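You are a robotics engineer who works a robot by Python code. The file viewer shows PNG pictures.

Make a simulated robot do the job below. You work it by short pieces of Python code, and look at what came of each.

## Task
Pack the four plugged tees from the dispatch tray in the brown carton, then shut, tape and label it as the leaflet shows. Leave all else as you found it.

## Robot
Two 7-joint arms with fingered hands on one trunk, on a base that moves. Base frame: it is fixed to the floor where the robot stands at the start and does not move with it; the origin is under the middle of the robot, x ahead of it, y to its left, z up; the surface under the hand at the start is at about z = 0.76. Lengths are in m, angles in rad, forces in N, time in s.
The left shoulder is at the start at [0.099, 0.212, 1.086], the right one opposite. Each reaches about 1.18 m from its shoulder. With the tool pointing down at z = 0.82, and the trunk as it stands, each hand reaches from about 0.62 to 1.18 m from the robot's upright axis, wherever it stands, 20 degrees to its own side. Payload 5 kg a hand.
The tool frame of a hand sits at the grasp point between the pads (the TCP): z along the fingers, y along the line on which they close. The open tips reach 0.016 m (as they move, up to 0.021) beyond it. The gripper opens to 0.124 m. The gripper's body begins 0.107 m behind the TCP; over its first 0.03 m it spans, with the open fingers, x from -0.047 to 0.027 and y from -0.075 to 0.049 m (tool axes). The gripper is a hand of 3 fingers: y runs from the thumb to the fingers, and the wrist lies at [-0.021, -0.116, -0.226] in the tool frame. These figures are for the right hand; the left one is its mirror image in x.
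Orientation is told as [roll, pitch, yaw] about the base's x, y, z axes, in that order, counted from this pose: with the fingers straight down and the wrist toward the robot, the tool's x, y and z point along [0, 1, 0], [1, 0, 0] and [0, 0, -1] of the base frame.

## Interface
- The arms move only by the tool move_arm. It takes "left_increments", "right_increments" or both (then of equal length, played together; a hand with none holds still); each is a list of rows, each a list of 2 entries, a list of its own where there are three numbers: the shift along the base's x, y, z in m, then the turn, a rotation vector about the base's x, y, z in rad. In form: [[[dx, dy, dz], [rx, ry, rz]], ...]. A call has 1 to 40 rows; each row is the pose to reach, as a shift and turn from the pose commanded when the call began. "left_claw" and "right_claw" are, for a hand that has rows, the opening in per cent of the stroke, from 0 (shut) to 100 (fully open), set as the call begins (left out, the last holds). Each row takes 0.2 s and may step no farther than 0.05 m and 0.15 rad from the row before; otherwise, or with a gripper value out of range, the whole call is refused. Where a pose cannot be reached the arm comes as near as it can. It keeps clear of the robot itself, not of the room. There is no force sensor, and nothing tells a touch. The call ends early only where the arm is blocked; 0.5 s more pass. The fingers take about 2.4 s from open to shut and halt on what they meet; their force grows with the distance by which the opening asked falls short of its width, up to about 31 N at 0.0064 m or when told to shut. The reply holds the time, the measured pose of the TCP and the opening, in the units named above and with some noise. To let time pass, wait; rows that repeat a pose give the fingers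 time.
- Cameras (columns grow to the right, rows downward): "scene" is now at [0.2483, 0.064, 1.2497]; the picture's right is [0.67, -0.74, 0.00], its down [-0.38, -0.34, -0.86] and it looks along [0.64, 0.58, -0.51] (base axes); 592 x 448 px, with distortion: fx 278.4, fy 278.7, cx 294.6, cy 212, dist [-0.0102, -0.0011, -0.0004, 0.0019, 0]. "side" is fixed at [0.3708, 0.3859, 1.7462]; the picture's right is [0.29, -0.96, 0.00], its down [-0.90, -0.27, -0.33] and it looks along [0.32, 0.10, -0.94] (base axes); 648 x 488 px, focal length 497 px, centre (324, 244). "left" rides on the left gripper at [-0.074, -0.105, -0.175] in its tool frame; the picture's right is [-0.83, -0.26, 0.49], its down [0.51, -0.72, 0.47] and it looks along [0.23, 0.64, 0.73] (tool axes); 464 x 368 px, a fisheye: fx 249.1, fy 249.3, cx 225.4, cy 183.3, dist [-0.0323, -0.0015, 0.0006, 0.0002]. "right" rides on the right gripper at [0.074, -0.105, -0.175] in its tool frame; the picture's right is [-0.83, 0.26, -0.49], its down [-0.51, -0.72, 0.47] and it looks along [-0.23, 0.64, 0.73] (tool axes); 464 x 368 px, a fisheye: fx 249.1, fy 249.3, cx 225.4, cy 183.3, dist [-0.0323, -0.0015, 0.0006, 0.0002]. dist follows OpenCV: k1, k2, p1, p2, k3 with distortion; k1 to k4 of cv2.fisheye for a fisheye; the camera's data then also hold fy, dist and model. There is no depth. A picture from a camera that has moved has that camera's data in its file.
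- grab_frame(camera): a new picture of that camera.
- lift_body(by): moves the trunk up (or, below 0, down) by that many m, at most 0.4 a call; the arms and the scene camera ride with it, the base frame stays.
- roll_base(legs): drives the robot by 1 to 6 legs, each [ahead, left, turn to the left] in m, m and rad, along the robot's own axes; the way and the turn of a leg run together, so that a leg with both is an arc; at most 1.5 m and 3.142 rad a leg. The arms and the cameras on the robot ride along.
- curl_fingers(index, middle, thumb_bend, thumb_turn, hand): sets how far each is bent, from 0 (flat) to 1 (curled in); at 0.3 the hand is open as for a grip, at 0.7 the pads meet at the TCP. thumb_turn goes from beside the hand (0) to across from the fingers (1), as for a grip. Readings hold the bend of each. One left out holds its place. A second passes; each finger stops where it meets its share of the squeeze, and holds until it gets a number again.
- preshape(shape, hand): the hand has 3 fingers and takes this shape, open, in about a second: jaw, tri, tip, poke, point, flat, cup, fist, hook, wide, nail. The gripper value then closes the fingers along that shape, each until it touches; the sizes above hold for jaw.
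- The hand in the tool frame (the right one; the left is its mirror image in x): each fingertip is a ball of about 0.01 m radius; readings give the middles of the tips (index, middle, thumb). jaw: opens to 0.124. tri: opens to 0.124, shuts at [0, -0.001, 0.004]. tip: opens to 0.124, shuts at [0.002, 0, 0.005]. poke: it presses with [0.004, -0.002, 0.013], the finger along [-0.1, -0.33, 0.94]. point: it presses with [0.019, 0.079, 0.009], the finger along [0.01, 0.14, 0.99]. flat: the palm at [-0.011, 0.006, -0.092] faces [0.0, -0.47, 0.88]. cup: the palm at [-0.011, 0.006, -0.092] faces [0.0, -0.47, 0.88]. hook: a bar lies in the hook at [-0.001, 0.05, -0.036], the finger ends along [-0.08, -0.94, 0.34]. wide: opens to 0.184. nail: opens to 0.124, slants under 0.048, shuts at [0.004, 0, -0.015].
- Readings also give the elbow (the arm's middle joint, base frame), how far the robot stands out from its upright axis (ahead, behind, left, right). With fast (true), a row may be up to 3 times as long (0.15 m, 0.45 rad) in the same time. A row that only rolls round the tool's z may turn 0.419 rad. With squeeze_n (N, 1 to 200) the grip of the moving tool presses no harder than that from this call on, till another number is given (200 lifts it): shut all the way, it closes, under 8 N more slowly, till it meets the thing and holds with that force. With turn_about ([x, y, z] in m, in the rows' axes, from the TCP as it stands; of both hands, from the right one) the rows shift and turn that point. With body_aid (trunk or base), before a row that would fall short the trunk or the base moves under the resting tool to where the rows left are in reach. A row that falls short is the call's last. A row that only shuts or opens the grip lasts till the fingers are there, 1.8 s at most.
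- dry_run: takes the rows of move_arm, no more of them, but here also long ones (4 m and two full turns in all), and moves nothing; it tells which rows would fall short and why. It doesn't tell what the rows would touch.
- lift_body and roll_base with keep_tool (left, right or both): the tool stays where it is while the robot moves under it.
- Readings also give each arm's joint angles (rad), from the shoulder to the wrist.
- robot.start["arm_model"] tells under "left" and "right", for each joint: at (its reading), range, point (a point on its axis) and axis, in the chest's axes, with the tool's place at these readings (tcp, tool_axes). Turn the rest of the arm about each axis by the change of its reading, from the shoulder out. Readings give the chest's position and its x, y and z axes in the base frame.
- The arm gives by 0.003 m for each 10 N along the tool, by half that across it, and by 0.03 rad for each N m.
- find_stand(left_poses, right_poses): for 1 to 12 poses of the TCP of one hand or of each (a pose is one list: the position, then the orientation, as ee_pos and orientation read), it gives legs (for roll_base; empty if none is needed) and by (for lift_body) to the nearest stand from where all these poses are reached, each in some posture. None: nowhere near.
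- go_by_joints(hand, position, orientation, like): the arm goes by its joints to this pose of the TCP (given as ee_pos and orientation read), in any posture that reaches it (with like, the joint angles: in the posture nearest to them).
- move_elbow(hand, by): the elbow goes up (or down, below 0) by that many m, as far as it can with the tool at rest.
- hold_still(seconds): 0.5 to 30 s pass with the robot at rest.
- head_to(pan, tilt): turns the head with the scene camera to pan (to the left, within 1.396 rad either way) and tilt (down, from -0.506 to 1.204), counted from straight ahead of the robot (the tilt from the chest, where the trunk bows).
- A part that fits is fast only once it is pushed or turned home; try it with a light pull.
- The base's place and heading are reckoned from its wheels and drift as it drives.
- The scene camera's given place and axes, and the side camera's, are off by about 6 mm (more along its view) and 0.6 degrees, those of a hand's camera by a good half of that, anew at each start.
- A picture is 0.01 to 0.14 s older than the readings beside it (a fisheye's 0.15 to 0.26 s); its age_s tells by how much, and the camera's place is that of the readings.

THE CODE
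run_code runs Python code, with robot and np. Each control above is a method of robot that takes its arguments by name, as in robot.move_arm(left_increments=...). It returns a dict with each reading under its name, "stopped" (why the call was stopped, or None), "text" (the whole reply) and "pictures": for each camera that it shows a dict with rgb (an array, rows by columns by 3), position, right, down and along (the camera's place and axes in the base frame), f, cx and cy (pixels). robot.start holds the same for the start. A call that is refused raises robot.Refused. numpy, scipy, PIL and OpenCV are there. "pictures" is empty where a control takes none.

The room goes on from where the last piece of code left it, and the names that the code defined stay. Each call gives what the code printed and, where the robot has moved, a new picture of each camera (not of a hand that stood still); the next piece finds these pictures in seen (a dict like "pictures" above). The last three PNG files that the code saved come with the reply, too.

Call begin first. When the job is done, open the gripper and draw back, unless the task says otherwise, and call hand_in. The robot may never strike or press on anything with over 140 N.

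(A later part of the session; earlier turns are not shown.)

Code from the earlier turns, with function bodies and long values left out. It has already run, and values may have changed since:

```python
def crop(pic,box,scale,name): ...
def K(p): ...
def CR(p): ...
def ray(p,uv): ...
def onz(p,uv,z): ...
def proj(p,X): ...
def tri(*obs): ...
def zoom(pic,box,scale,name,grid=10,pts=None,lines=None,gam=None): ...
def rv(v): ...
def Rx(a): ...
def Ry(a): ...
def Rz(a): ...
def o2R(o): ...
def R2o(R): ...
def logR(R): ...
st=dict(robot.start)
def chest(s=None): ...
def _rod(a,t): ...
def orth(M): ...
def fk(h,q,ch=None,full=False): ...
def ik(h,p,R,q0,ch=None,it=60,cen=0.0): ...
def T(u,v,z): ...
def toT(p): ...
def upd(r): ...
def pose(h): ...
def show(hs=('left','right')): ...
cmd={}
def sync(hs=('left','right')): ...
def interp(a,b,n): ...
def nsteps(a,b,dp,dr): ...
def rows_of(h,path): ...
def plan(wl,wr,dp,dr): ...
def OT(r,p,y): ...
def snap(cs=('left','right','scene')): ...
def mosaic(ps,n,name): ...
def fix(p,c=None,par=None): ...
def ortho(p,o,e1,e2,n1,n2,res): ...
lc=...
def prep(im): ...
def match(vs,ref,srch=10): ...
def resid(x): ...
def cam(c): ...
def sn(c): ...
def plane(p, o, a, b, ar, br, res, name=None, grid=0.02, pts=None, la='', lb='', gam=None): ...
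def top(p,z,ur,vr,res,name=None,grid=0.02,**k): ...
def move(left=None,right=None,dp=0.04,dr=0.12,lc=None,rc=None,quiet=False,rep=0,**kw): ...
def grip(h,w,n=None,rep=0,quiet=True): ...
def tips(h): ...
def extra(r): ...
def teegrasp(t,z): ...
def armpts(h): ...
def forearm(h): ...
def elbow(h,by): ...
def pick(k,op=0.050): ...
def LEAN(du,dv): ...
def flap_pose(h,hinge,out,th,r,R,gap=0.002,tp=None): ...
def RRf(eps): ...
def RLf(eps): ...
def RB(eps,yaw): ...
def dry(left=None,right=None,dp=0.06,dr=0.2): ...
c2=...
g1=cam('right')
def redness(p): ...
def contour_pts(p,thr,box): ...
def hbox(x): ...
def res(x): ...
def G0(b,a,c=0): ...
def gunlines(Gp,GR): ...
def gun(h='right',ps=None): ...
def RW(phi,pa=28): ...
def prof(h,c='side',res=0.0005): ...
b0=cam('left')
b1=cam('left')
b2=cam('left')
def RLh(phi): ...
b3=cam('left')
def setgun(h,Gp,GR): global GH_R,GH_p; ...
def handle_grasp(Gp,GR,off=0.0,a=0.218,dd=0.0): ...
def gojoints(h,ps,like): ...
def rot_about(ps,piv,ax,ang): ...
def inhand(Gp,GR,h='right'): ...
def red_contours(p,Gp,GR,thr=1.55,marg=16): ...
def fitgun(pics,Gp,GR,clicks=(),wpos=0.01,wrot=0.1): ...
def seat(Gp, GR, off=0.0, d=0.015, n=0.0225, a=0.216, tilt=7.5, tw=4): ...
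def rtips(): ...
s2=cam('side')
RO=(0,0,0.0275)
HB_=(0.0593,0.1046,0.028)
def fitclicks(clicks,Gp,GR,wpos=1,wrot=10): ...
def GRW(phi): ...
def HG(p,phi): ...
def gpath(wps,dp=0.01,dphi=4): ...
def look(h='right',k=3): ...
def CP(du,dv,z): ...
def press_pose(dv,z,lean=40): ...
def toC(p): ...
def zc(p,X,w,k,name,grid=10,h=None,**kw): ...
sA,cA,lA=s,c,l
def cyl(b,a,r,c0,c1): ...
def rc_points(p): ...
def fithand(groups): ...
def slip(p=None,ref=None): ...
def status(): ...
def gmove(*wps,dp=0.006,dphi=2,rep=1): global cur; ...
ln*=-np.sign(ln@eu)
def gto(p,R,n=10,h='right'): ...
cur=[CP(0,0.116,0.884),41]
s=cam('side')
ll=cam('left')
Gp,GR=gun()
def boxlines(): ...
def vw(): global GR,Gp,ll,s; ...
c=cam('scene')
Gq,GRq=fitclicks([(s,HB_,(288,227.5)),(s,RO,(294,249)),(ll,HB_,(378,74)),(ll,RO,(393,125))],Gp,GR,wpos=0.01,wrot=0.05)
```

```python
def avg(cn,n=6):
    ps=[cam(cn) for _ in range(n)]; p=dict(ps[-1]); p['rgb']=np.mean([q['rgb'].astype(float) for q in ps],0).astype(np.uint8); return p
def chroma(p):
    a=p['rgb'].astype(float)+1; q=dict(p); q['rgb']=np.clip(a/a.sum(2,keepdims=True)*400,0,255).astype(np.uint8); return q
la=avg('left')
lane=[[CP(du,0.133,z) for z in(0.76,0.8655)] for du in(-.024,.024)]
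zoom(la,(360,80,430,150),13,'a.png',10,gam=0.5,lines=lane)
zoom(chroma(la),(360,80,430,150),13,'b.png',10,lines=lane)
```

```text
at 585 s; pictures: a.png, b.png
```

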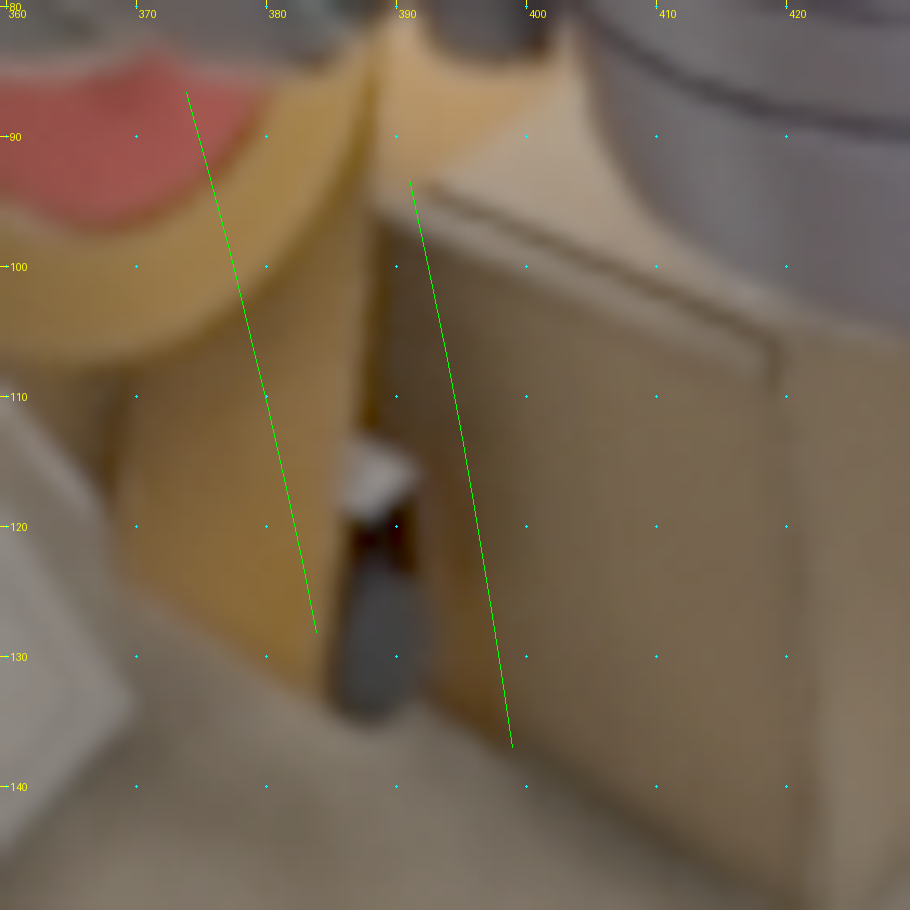

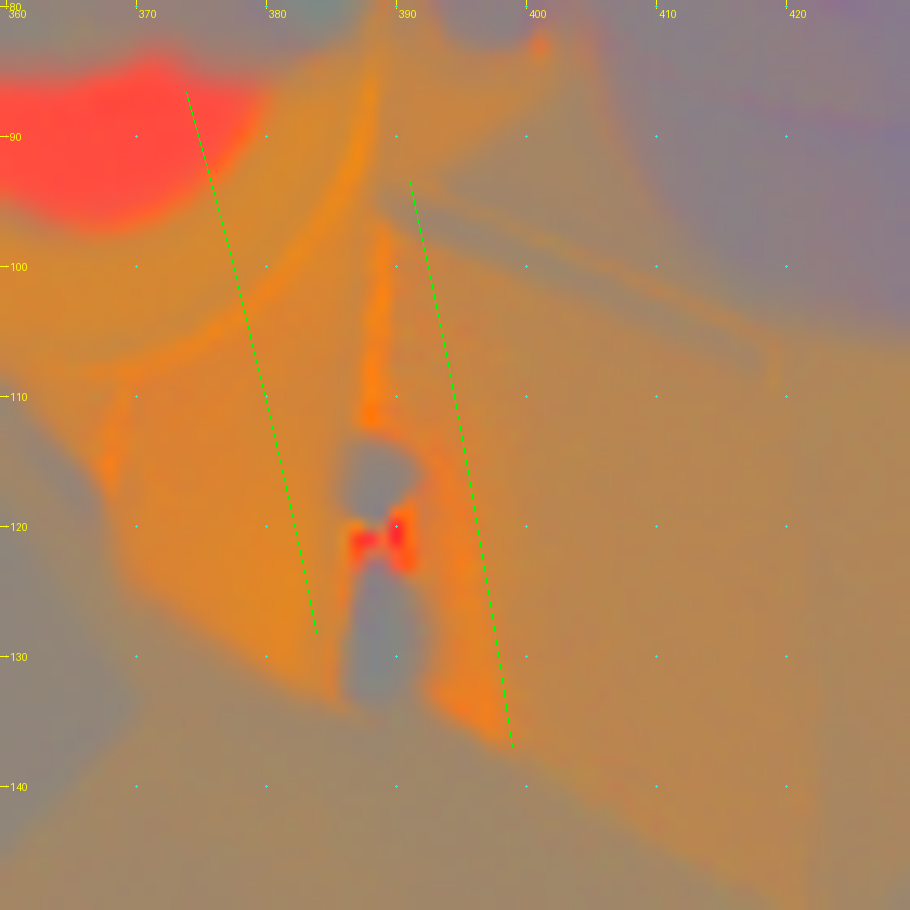

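```python
pics={k:v for k,v in globals().items() if isinstance(v,dict) and 'rgb' in v}
for k,v in pics.items(): print(k,v.get('cam'),toT(np.array(v['position'])).round(2),end=' | ')
lists={k:len(v) for k,v in globals().items() if isinstance(v,(list,tuple)) and len(v) and isinstance(v[0],dict) and 'rgb' in v[0]}
print(lists)
import os,glob
print(os.getcwd(),sorted(glob.glob('*.png')))
print(lc)
```

```text
S None [0.48 0.24 1.75] | C None [ 0.26 -0.02  1.25] | L None [0.44 0.37 1.19] | Rr None [ 0.58 -0.07  1.15] | Sraw side [0.48 0.24 1.75] | l2 left [0.68 0.12 1.03] | S0 side [0.48 0.24 1.75] | Sm side [0.48 0.24 1.75] | c scene [ 0.31 -0.    1.46] | SF side [0.48 0.23 1.75] | s side [0.48 0.23 1.75] | l left [0.52 0.57 1.12] | c1 scene [ 0.32 -0.01  1.45] | s1 side [0.48 0.23 1.75] | c2 scene [ 0.32 -0.01  1.45] | s2 side [0.48 0.23 1.75] | g1 right [ 0.97 -0.    1.08] | b0 left [ 1.04 -0.16  0.97] | rr right [0.69 0.38 1.12] | b1 left [ 1.04 -0.17  1.  ] | b2 left [ 1.04 -0.17  1.06] | b3 left [0.68 0.11 1.03] | rr2 right [0.72 0.03 1.31] | rA right [ 0.66 -0.    1.15] | sA side [0.48 0.23 1.75] | cA scene [ 0.31 -0.01  1.46] | lA left [0.7  0.26 1.05] | rref right [0.66 0.42 1.06] | s0 side [0.48 0.23 1.75] | ll left [0.52 0.56 1.11] | la left [0.52 0.56 1.11] | {'views': 21, 'sides': 4, 'use': 18, 'V': 21}
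/workdir/runs/start0 ['a.png', 'b.png', 'c.png']
[array([0.669 , 1.0099, 1.0275]), array([0.8587, 0.6388, 1.0241]), array([0.5357, 0.9431, 0.7685])]
at 585 s; pictures: none, as the robot has not moved
```

```python
mosaic([zoom(p,(0,0,464,368),1.5,None,0,gam=0.7) for p in (g1,b0,b1,b2,b3,lA)],3,'a.png')
mosaic([zoom(p,(0,0,p['rgb'].shape[1],p['rgb'].shape[0]),1.4,None,0,gam=0.8) for p in (sA,cA,s2,c2)],2,'b.png')
zoom(avg('right'),(90,150,390,368),4.5,'c.png',0)
```

```text
at 585 s; pictures: b.png, c.png
```

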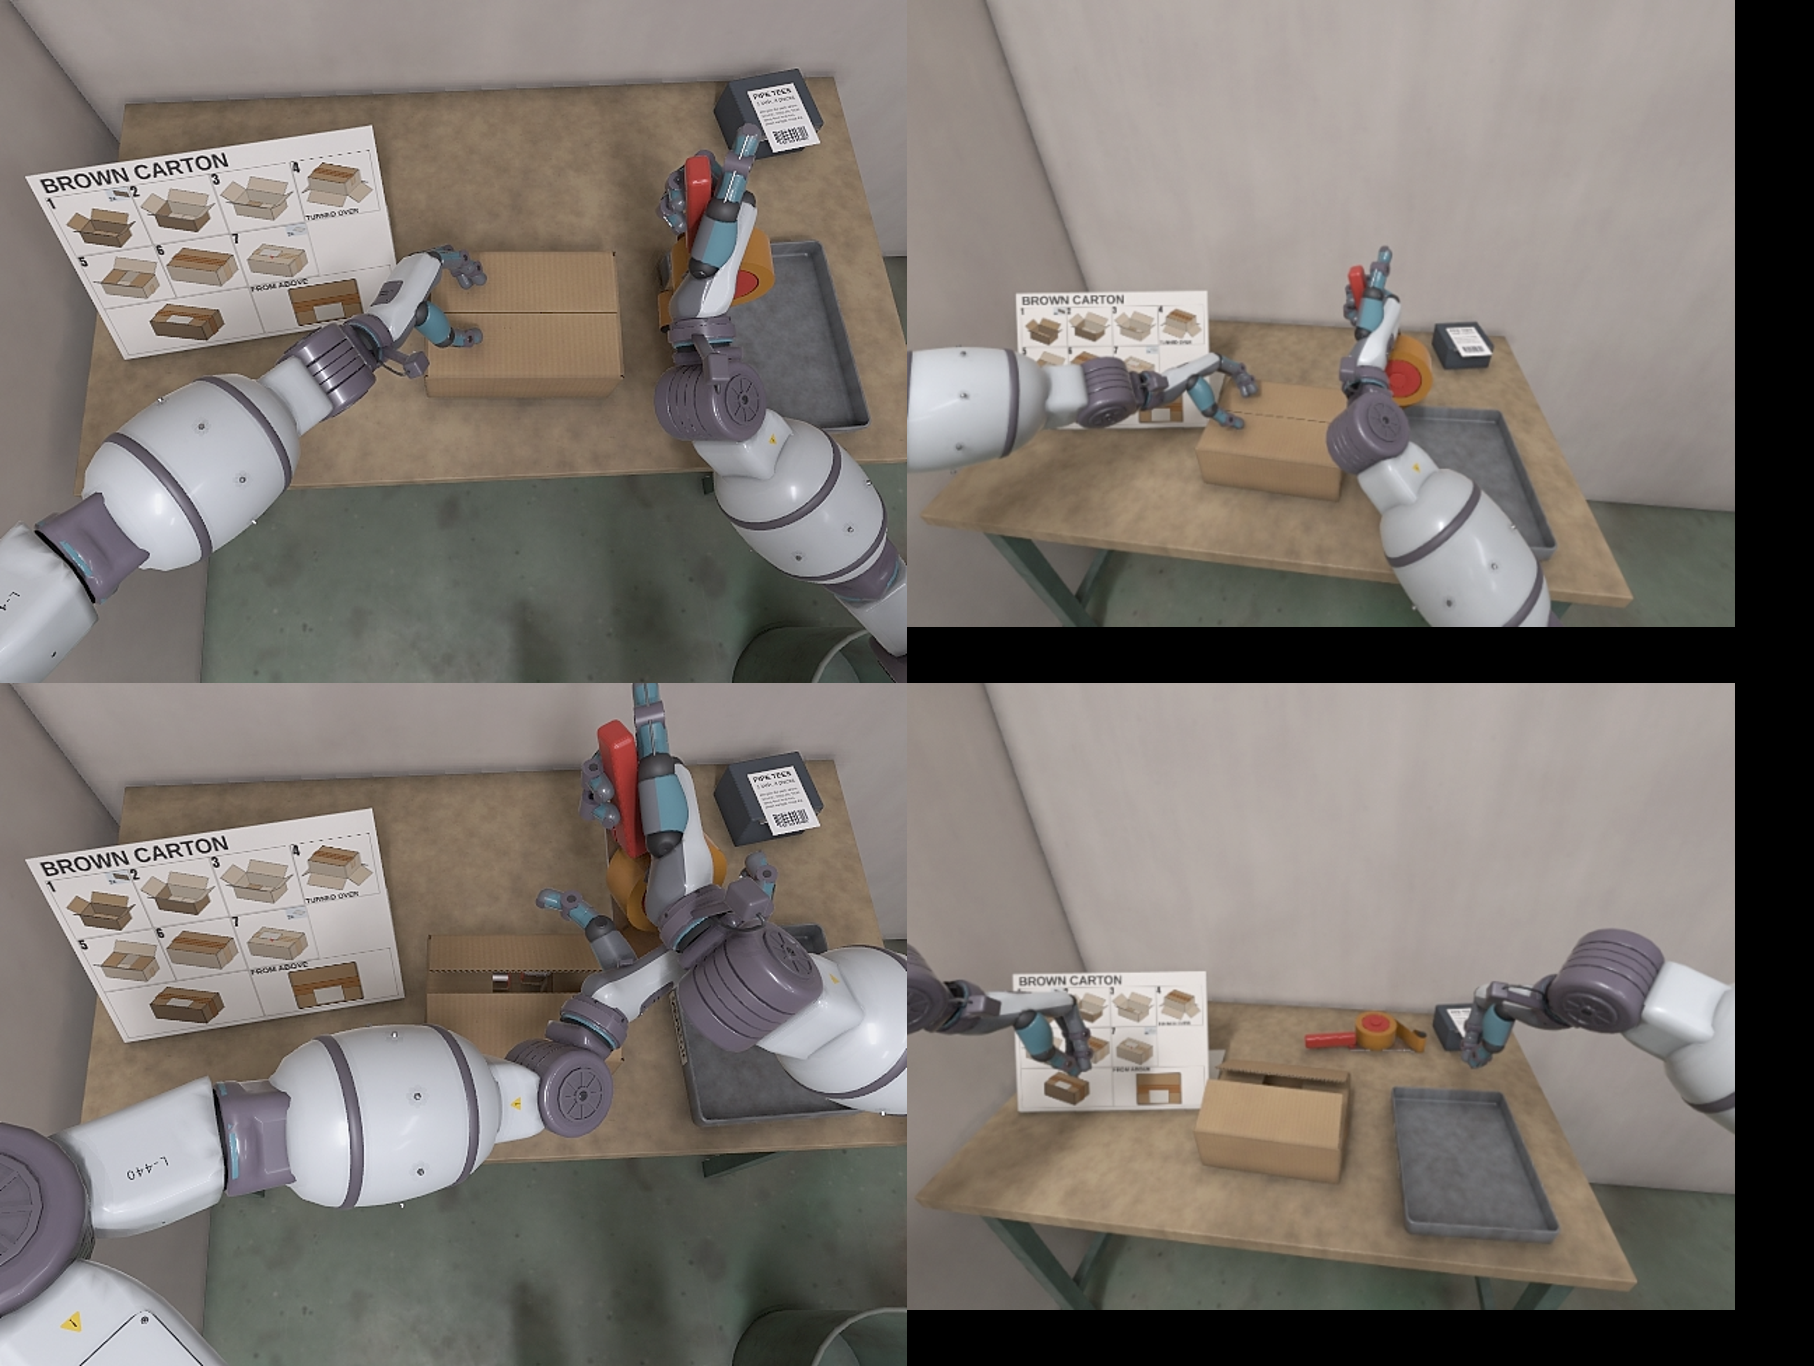

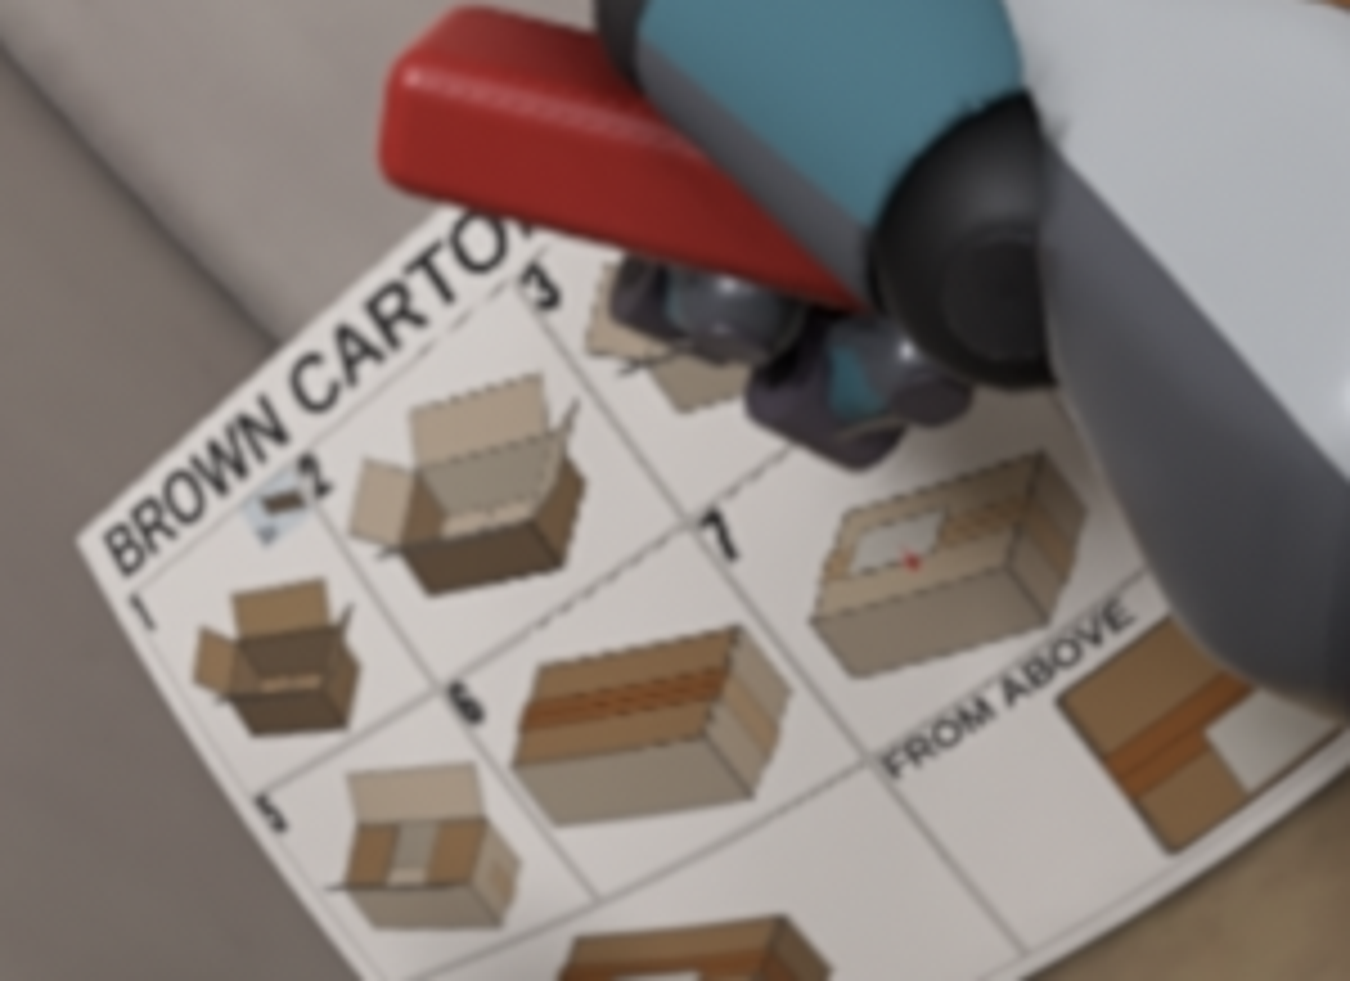

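View /workdir/runs/start0/a.png

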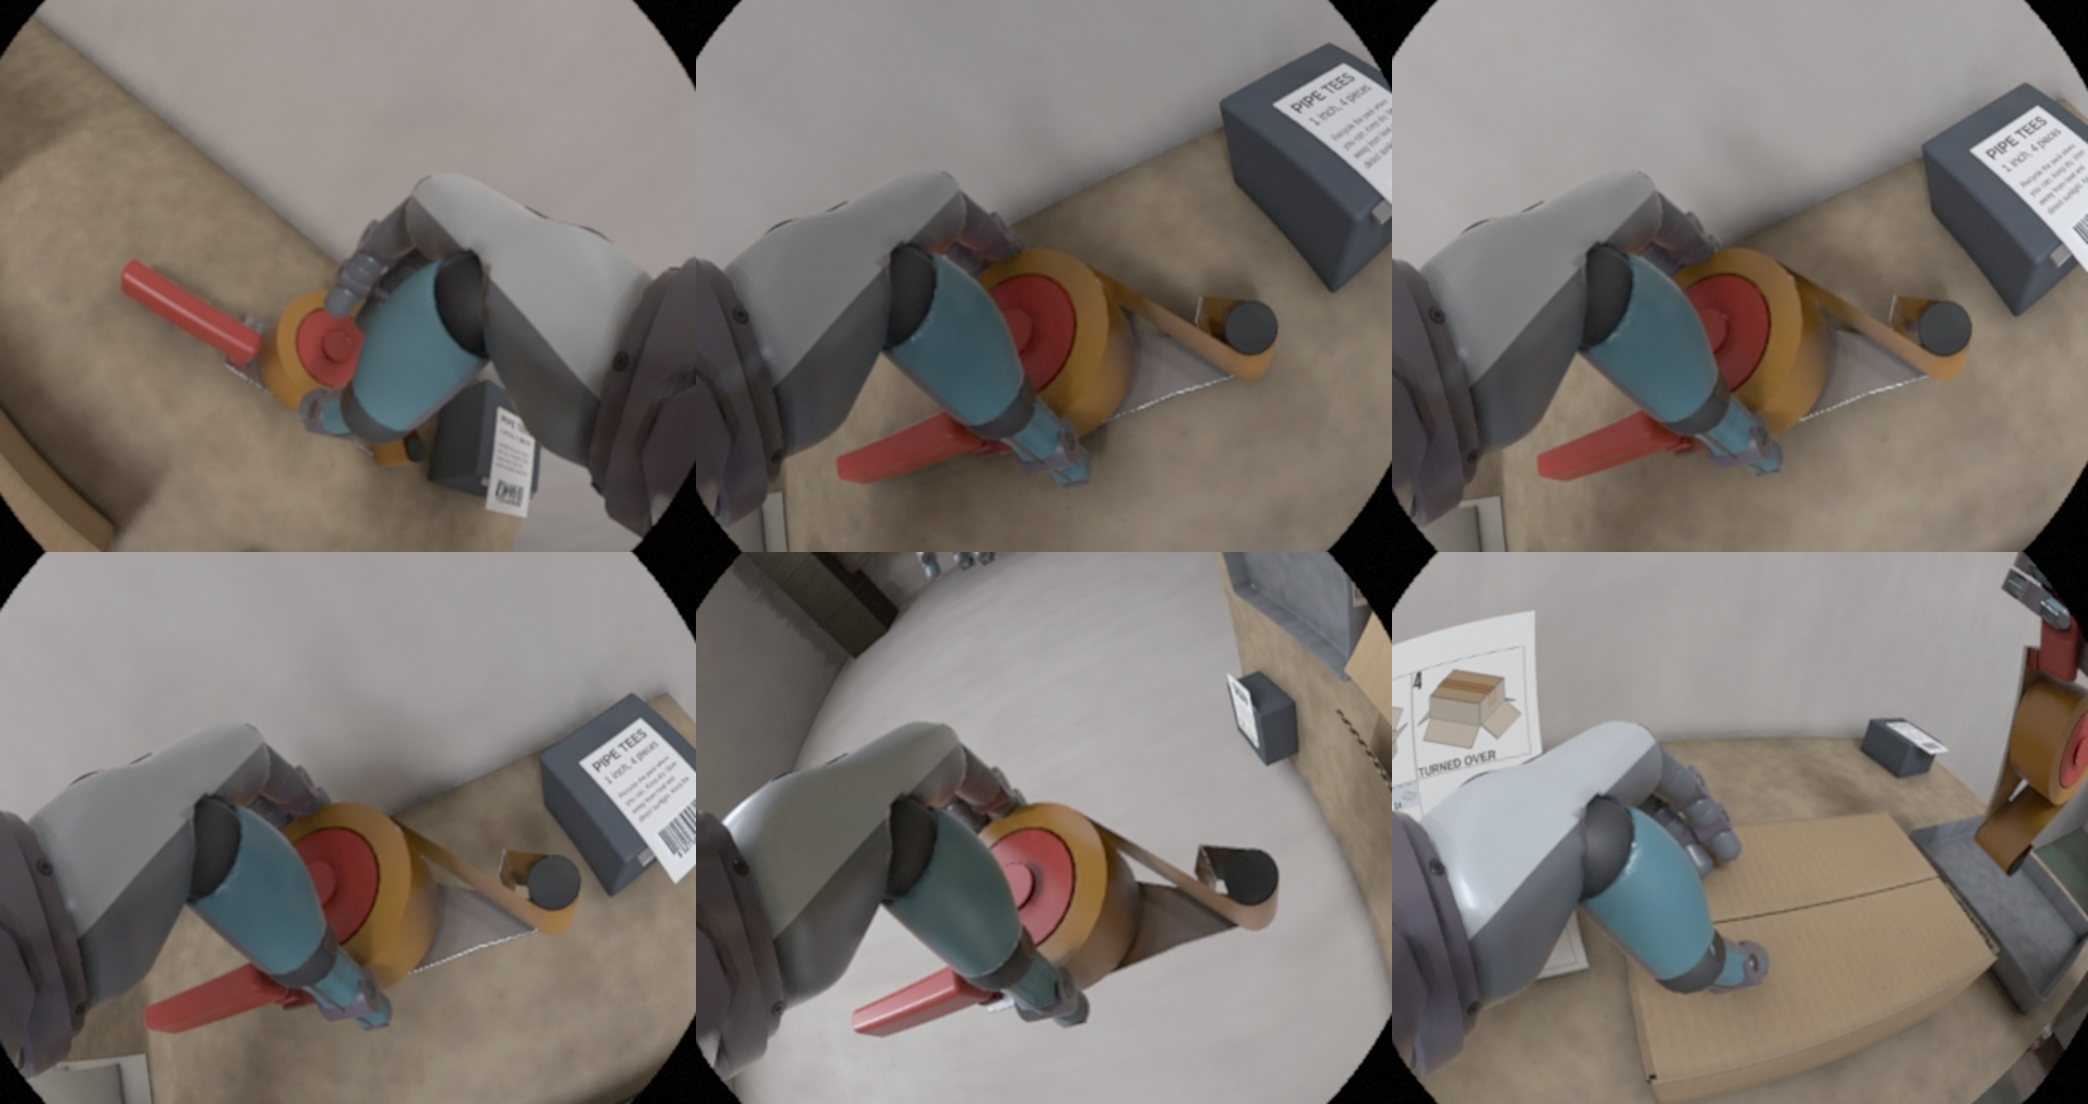

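```python
s=cam('side'); c=cam('scene'); ll=cam('left'); Gp,GR=gun()
Gq,GRq=fitclicks([(s,HB_,(272.3,227)),(s,RO,(285.7,249.2)),(ll,RO,(388,129.3))],Gp,GR,wpos=0.01,wrot=0.05)
Gq,GRq=fitgun([s,c],Gq,GRq,clicks=[(s,RO,(285.7,249.2)),(ll,RO,(388,129.3))])
print(toC(Gq),np.degrees(np.arcsin(GRq[2,1])),toT(GRq[:,2]))
zoom(s,(160,130,330,270),6,'a.png',10,gam=0.7,lines=gunlines(Gq,GRq))
zoom(ll,(300,40,450,160),7,'b.png',10,gam=0.7,lines=gunlines(Gq,GRq))
setgun('right',Gq,GRq); rref=cam('right')
for phi in(41,30,20,10):
    p,R=HG(CP(0,0.143,0.81),phi)
    P_=[p+R@np.array(t) for t in st['right_fingertips']]+[p+R@np.array([x,0.052,-0.05]) for x in(-0.037,0.03)]+[p+R@np.array([x,0.093,-0.04]) for x in(-0.037,0.03)]+[CP(0,0.143,0.81)+GRW(phi)@np.array([0.02,0.291,-0.0165])]
    print(phi,[((X-lc[0])@ln).round(3) for X in P_],'wrist',toT(p+R@np.array([-0.021,-0.116,-0.226])).round(3),dry(right=gto(CP(0,0.165,0.83),GRW(phi),12)))
print(toT(ln))
```

```text
click resid [0.2 0.2 0.1]
fit [ 0.0015  0.0004 -0.0002] [-0.9 -2.4 -0.1] med [np.float64(0.47), np.float64(0.74)]
[-0.0074  0.1692  0.8101] 53.36799967757041 [-0.9939  0.11    0.003 ]
roller [0.8258 0.2964 0.8101] a [0.068  0.5928 0.8025] c [-0.9939  0.11    0.003 ]
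['every row is in reach']
41 [np.float64(0.129), np.float64(0.126), np.float64(0.106), np.float64(0.061), np.float64(0.094), np.float64(0.03), np.float64(0.063), np.float64(0.118)] wrist [0.672 0.326 0.983] True
['every row is in reach']
30 [np.float64(0.106), np.float64(0.106), np.float64(0.08), np.float64(0.042), np.float64(0.07), np.float64(0.011), np.float64(0.039), np.float64(0.091)] wrist [0.674 0.358 0.971] True
['right hand would fall short: row 12 (row 12: joint 2 at its end (1 is at the shoulder); short by 0.011 m and 0.052 rad; the last pose is in reach with the trunk moved by -0.05 m; with body_aid the robot looks for a place from which the rows are in reach)']
20 [np.float64(0.085), np.float64(0.087), np.float64(0.054), np.float64(0.024), np.float64(0.046), np.float64(-0.007), np.float64(0.016), np.float64(0.065)] wrist [0.675 0.385 0.955] False
['right hand would fall short: row 9, 10, 11, 12 (row 9: joint 2 at its end (1 is at the shoulder); short by 0.013 m and 0.052 rad; the last pose is in reach with the trunk moved by -0.2 m; with body_aid the robot looks for a place from which the rows are in reach)']
10 [np.float64(0.062), np.float64(0.067), np.float64(0.027), np.float64(0.005), np.float64(0.022), np.float64(-0.026), np.float64(-0.009), np.float64(0.038)] wrist [0.677 0.408 0.934] False
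[-0.8592 -0.1138  0.4988]
at 585 s; pictures: scene, side, a.png, b.png
```

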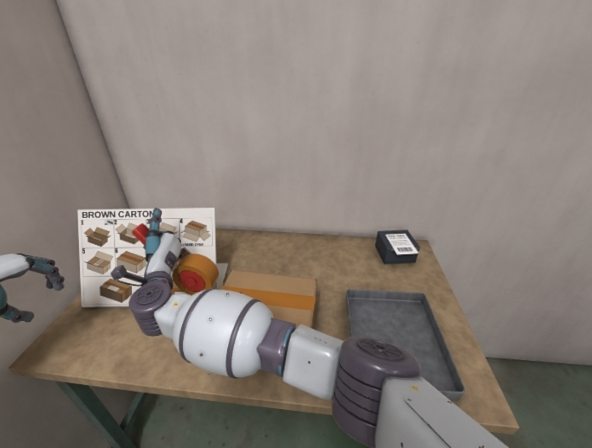

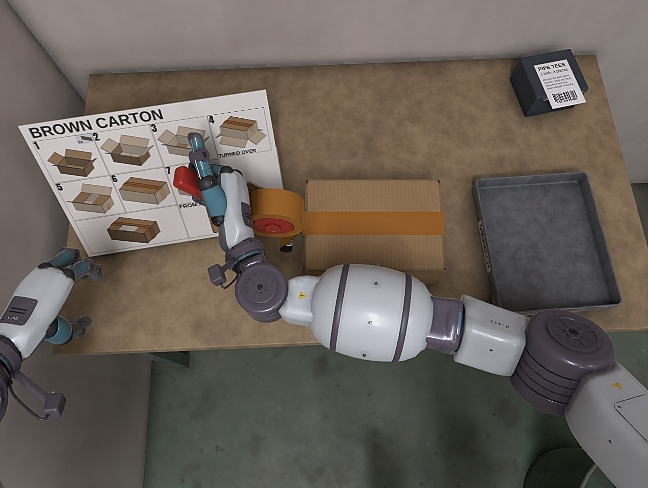

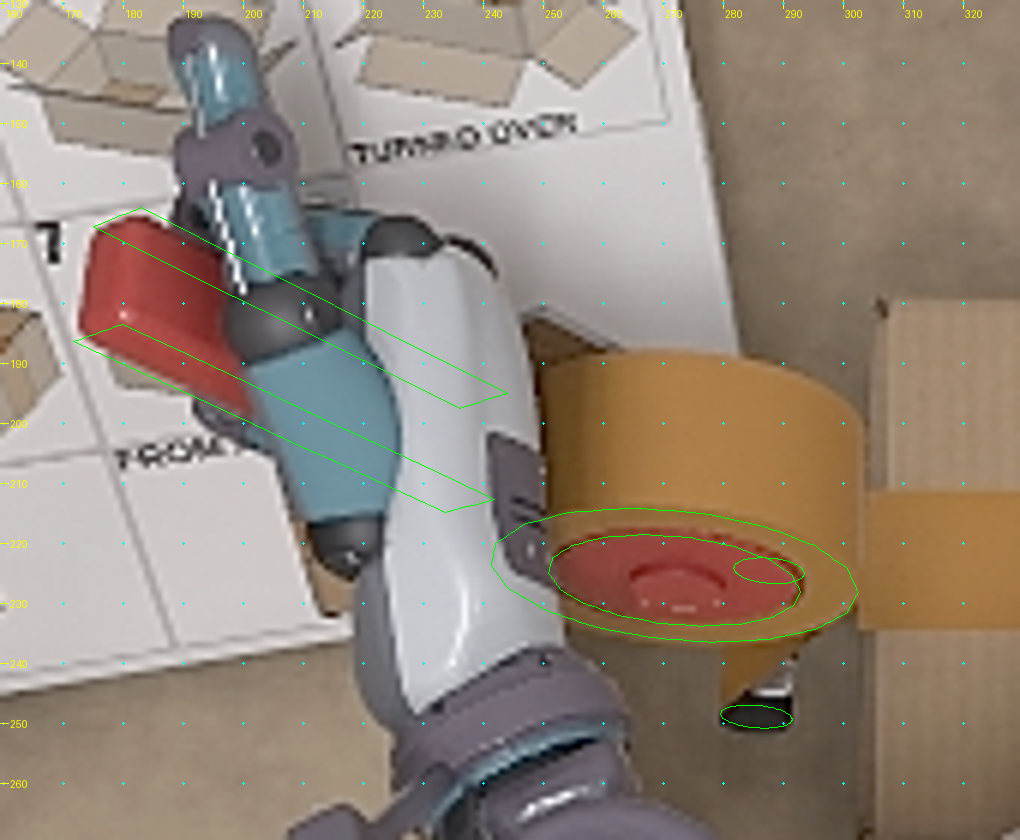

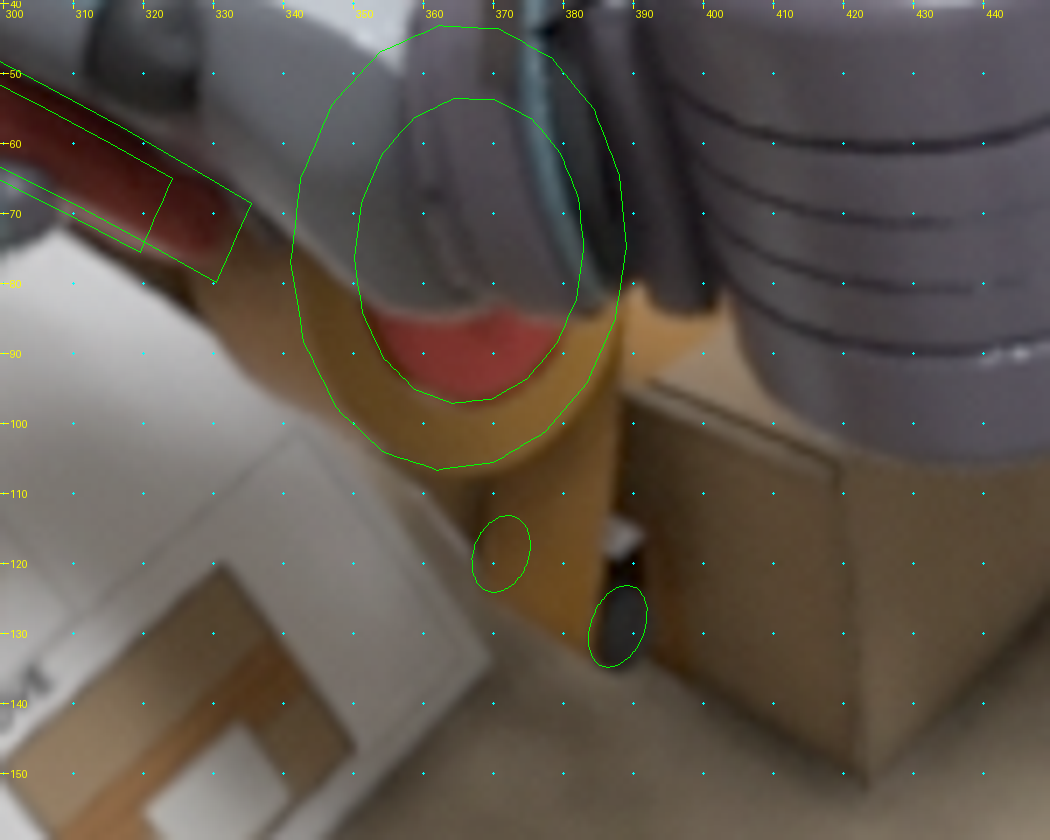

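```python
ll=cam('left'); p0,R0=pose('left')
LC_p=R0.T@(np.array(ll['position'])-p0); LC_ax={k:R0.T@np.array(ll[k]) for k in('right','down','along')}
def lcam(ps):
    q=dict(ll); q['position']=ps[0]+ps[1]@LC_p
    for k in LC_ax: q[k]=ps[1]@LC_ax[k]
    return q
print(ll.keys())
tg=CP(0,-0.1315,0.83)
for o in[(0,0,0),(0,0,20),(0,0,-20),(20,0,0),(-20,0,0),(0,20,0),(0,20,20),(20,20,0),(20,20,20),(30,0,20),(30,10,-10)]:
    R=OT(*o); ps=(T(0.66,-0.20,1.32)-R@LC_p,R)
    print(o,toT(ps[0]).round(2),proj(lcam(ps),tg).round(),'wrist',toT(ps[0]+R@np.array([0.021,-0.116,-0.226])).round(2))
```

```text
dict_keys(['position', 'right', 'down', 'along', 'f', 'cx', 'cy', 'fy', 'dist', 'model', 'age_s', 'rgb', 'cam', 'raw'])
(0, 0, 0) [ 0.8  -0.1   1.17] [273. 320.] wrist [ 0.62 -0.11  1.36]
(0, 0, 20) [ 0.75 -0.06  1.17] [298. 288.] wrist [ 0.6  -0.13  1.36]
(0, 0, -20) [ 0.82 -0.16  1.17] [256. 355.] wrist [ 0.66 -0.1   1.36]
(20, 0, 0) [ 0.8  -0.06  1.22] [357. 300.] wrist [ 0.62 -0.13  1.39]
(-20, 0, 0) [ 0.8  -0.16  1.15] [186. 319.] wrist [ 0.62 -0.1   1.33]
(0, 20, 0) [ 0.74 -0.1   1.14] [252. 242.] wrist [ 0.64 -0.11  1.37]
(0, 20, 20) [ 0.7  -0.08  1.14] [272. 209.] wrist [ 0.61 -0.12  1.37]
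(20, 20, 0) [ 0.75 -0.06  1.18] [322. 228.] wrist [ 0.65 -0.13  1.4 ]
(20, 20, 20) [ 0.7  -0.04  1.18] [334. 190.] wrist [ 0.63 -0.14  1.4 ]
(30, 0, 20) [ 0.73 -0.01  1.24] [412. 243.] wrist [ 0.61 -0.16  1.4 ]
(30, 10, -10) [ 0.8  -0.07  1.22] [376. 269.] wrist [ 0.65 -0.14  1.41]
at 585 s; pictures: none, as the robot has not moved
```

```python
Lhome=cmd['left']
wp=[(T(0.70,0.58,1.30),OT(0,-15,-10)),(T(0.80,0.25,1.32),OT(10,0,-20)),(T(0.82,-0.10,1.26),OT(25,8,-25))]
print(proj(lcam(wp[-1]),tg),toT(lcam(wp[-1])['position']))
if dry(left=wp):
    move(left=wp); forearm('left')
    la=avg('left',4)
    zc(la,tg,60,8,'a.png',10,gam=0.6,lines=boxlines()[:1])
```

```text
[370.0135 303.1584] [ 0.6476 -0.1837  1.3699]
['every row is in reach']
!!STOP None {'left': (np.float64(0.0023666923344164642), np.float64(0.31582637977204214))}
left T [ 0.8186 -0.1006  1.2582] o [ 25.7  -9.9 -22.1] w 0.0556 q [ 1.98  0.3  -1.23  1.88  0.73 -1.84  0.8 ] elb [0.629 0.301 1.304]
   err {'left': ([-0.0014, -0.0006, -0.0018], [-0.113, -0.291, 0.05])}
left elbow [0.63  0.302 1.302] bulge [0.656 0.068 1.385] wrist [ 0.649 -0.116  1.447]
at 593 s; pictures: scene, left, side, a.png
```

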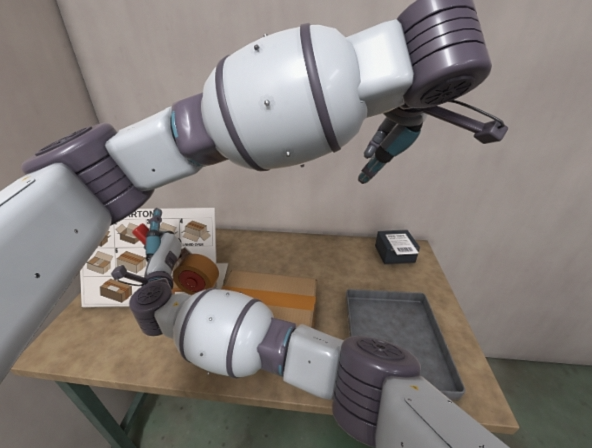

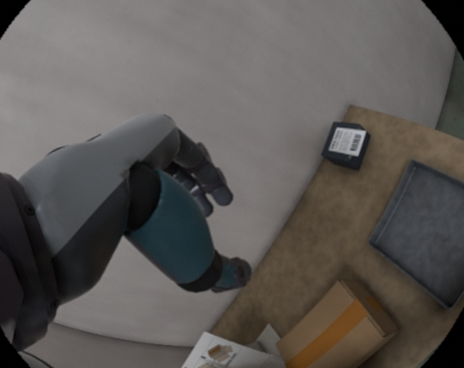

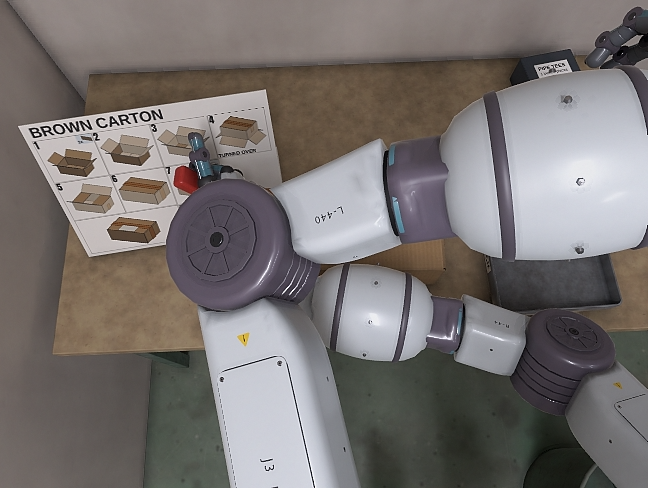

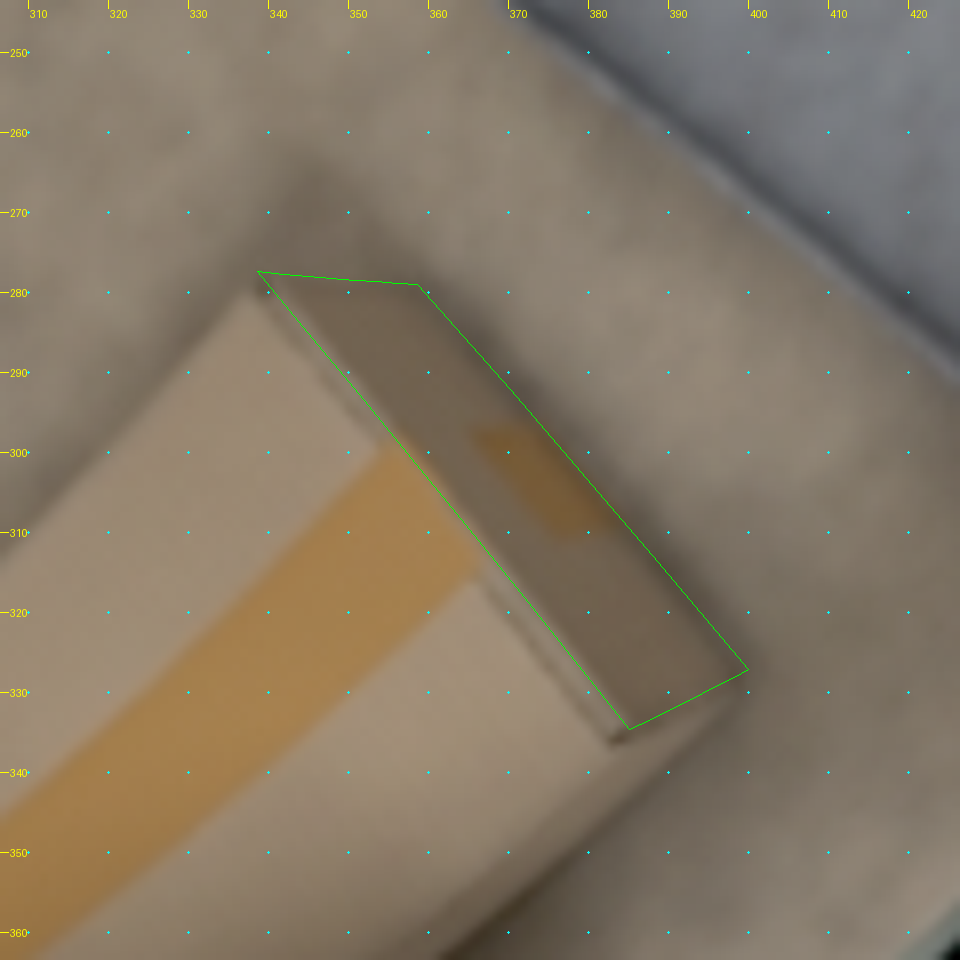

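```python
sync()
w=gto(CP(0,0.165,0.885),GRW(35),14)
if dry(right=w):
    move(right=w,rep=1); cur=[CP(0,0.165,0.885),35]; status()
    la=avg('left',4); Gp,GR=gun()
    print(proj(la,Gp))
    zoom(la,(240,280,400,368),7,'a.png',10,gam=0.7)
    c=avg('scene',3); zc(c,Gp,50,8,'b.png',gam=0.7)
```

```text
['every row is in reach']
right T [0.874  0.519  1.0069] o [ 60.   -2.1 -10.9] w 0.0008 q [ 1.58 -0.24 -1.48  1.13  0.15 -0.77  2.35] elb [ 0.585 -0.082  1.114]
   err {'right': ([0.0007, 0.0006, 0.0004], [0.004, 0.004, 0.003])}
roller(rigid) [0.0008 0.166  0.8846] rot err [0.004 0.004 0.003] pos err [0.0007 0.0006 0.0004] slip [[-0.5, -0.5], [0.0, 0.5]]
[274.518  375.8138]
at 597 s; pictures: scene, right, side, a.png, b.png
```

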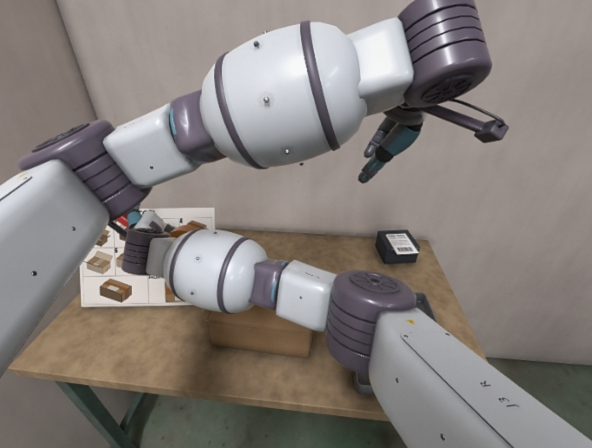

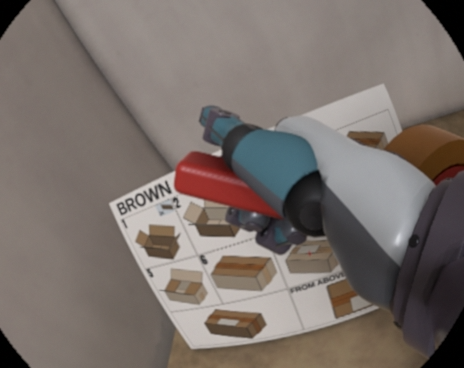

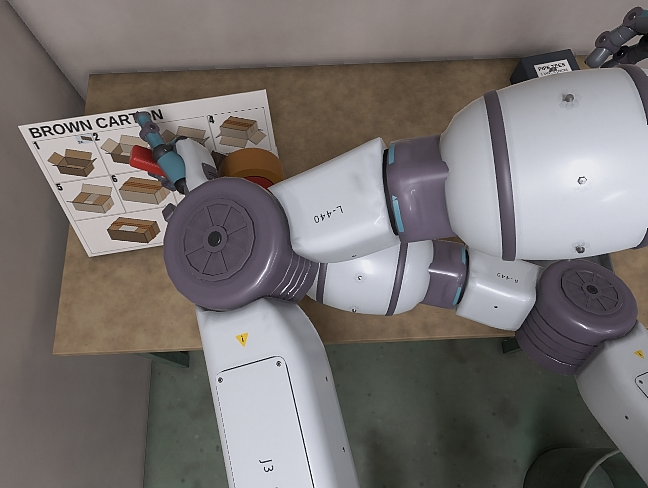

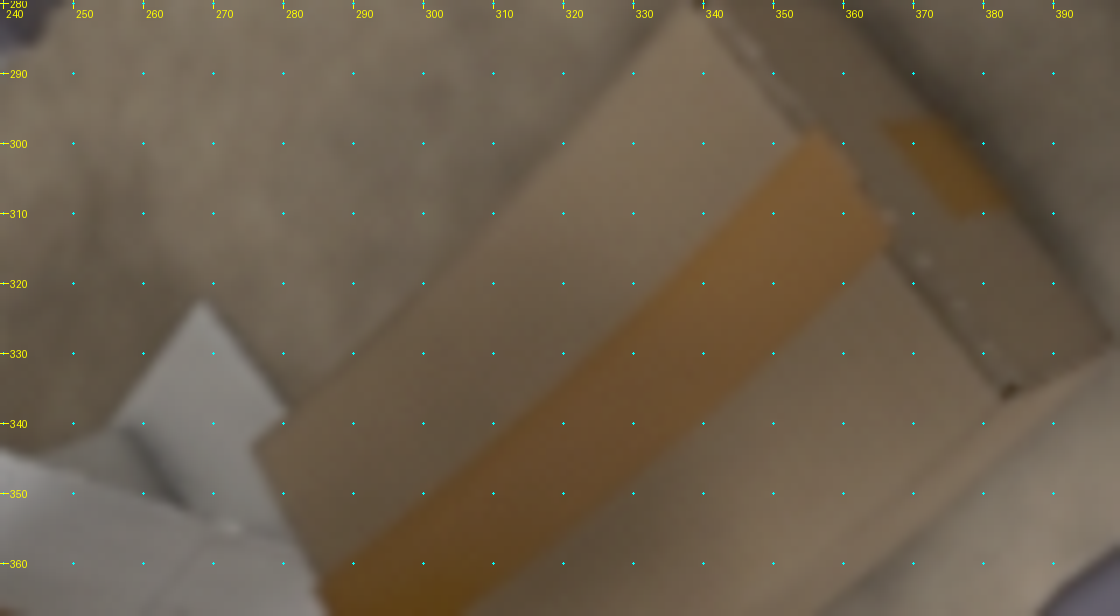

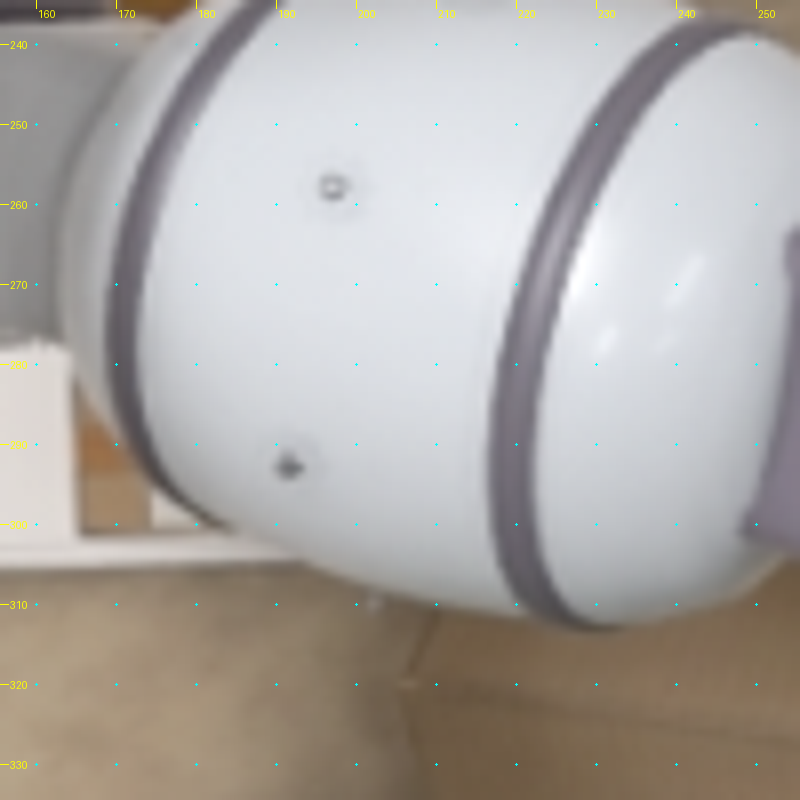

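```python
for ps in[(T(0.84,0.10,1.25),OT(20,0,-20)),(T(0.86,0.12,1.24),OT(25,5,-15)),(T(0.88,0.15,1.24),OT(30,10,-15))]:
    print(proj(lcam(ps),Gp),toT(lcam(ps)['position']),toT(ps[0]+ps[1]@np.array([0.021,-0.116,-0.226])))
ps=(T(0.86,0.12,1.25),OT(25,3,-15))
if dry(left=ps):
    move(left=ps); forearm('left')
    la=avg('left',4); zc(la,Gp,45,10,'a.png',gam=0.6)
```

```text
[310.1101 356.6526] [0.6652 0.0145 1.3546] [0.6545 0.0911 1.4246]
[330.0907 336.9567] [0.6993 0.0091 1.3434] [0.6869 0.0766 1.422 ]
[357.7949 317.7666] [0.7243 0.03   1.3409] [0.7177 0.0889 1.4268]
['every row is in reach']
left T [0.8615 0.1201 1.2503] o [ 24.9   3.2 -15.2] w 0.0556 q [ 2.01  0.64 -1.22  1.83  0.97 -1.79  0.59] elb [0.567 0.452 1.316]
   err {'left': ([0.0015, 0.0001, 0.0003], [-0.0, 0.004, -0.004])}
left elbow [0.567 0.453 1.315] bulge [0.679 0.249 1.404] wrist [0.741 0.077 1.471]
at 600 s; pictures: scene, left, side, a.png
```

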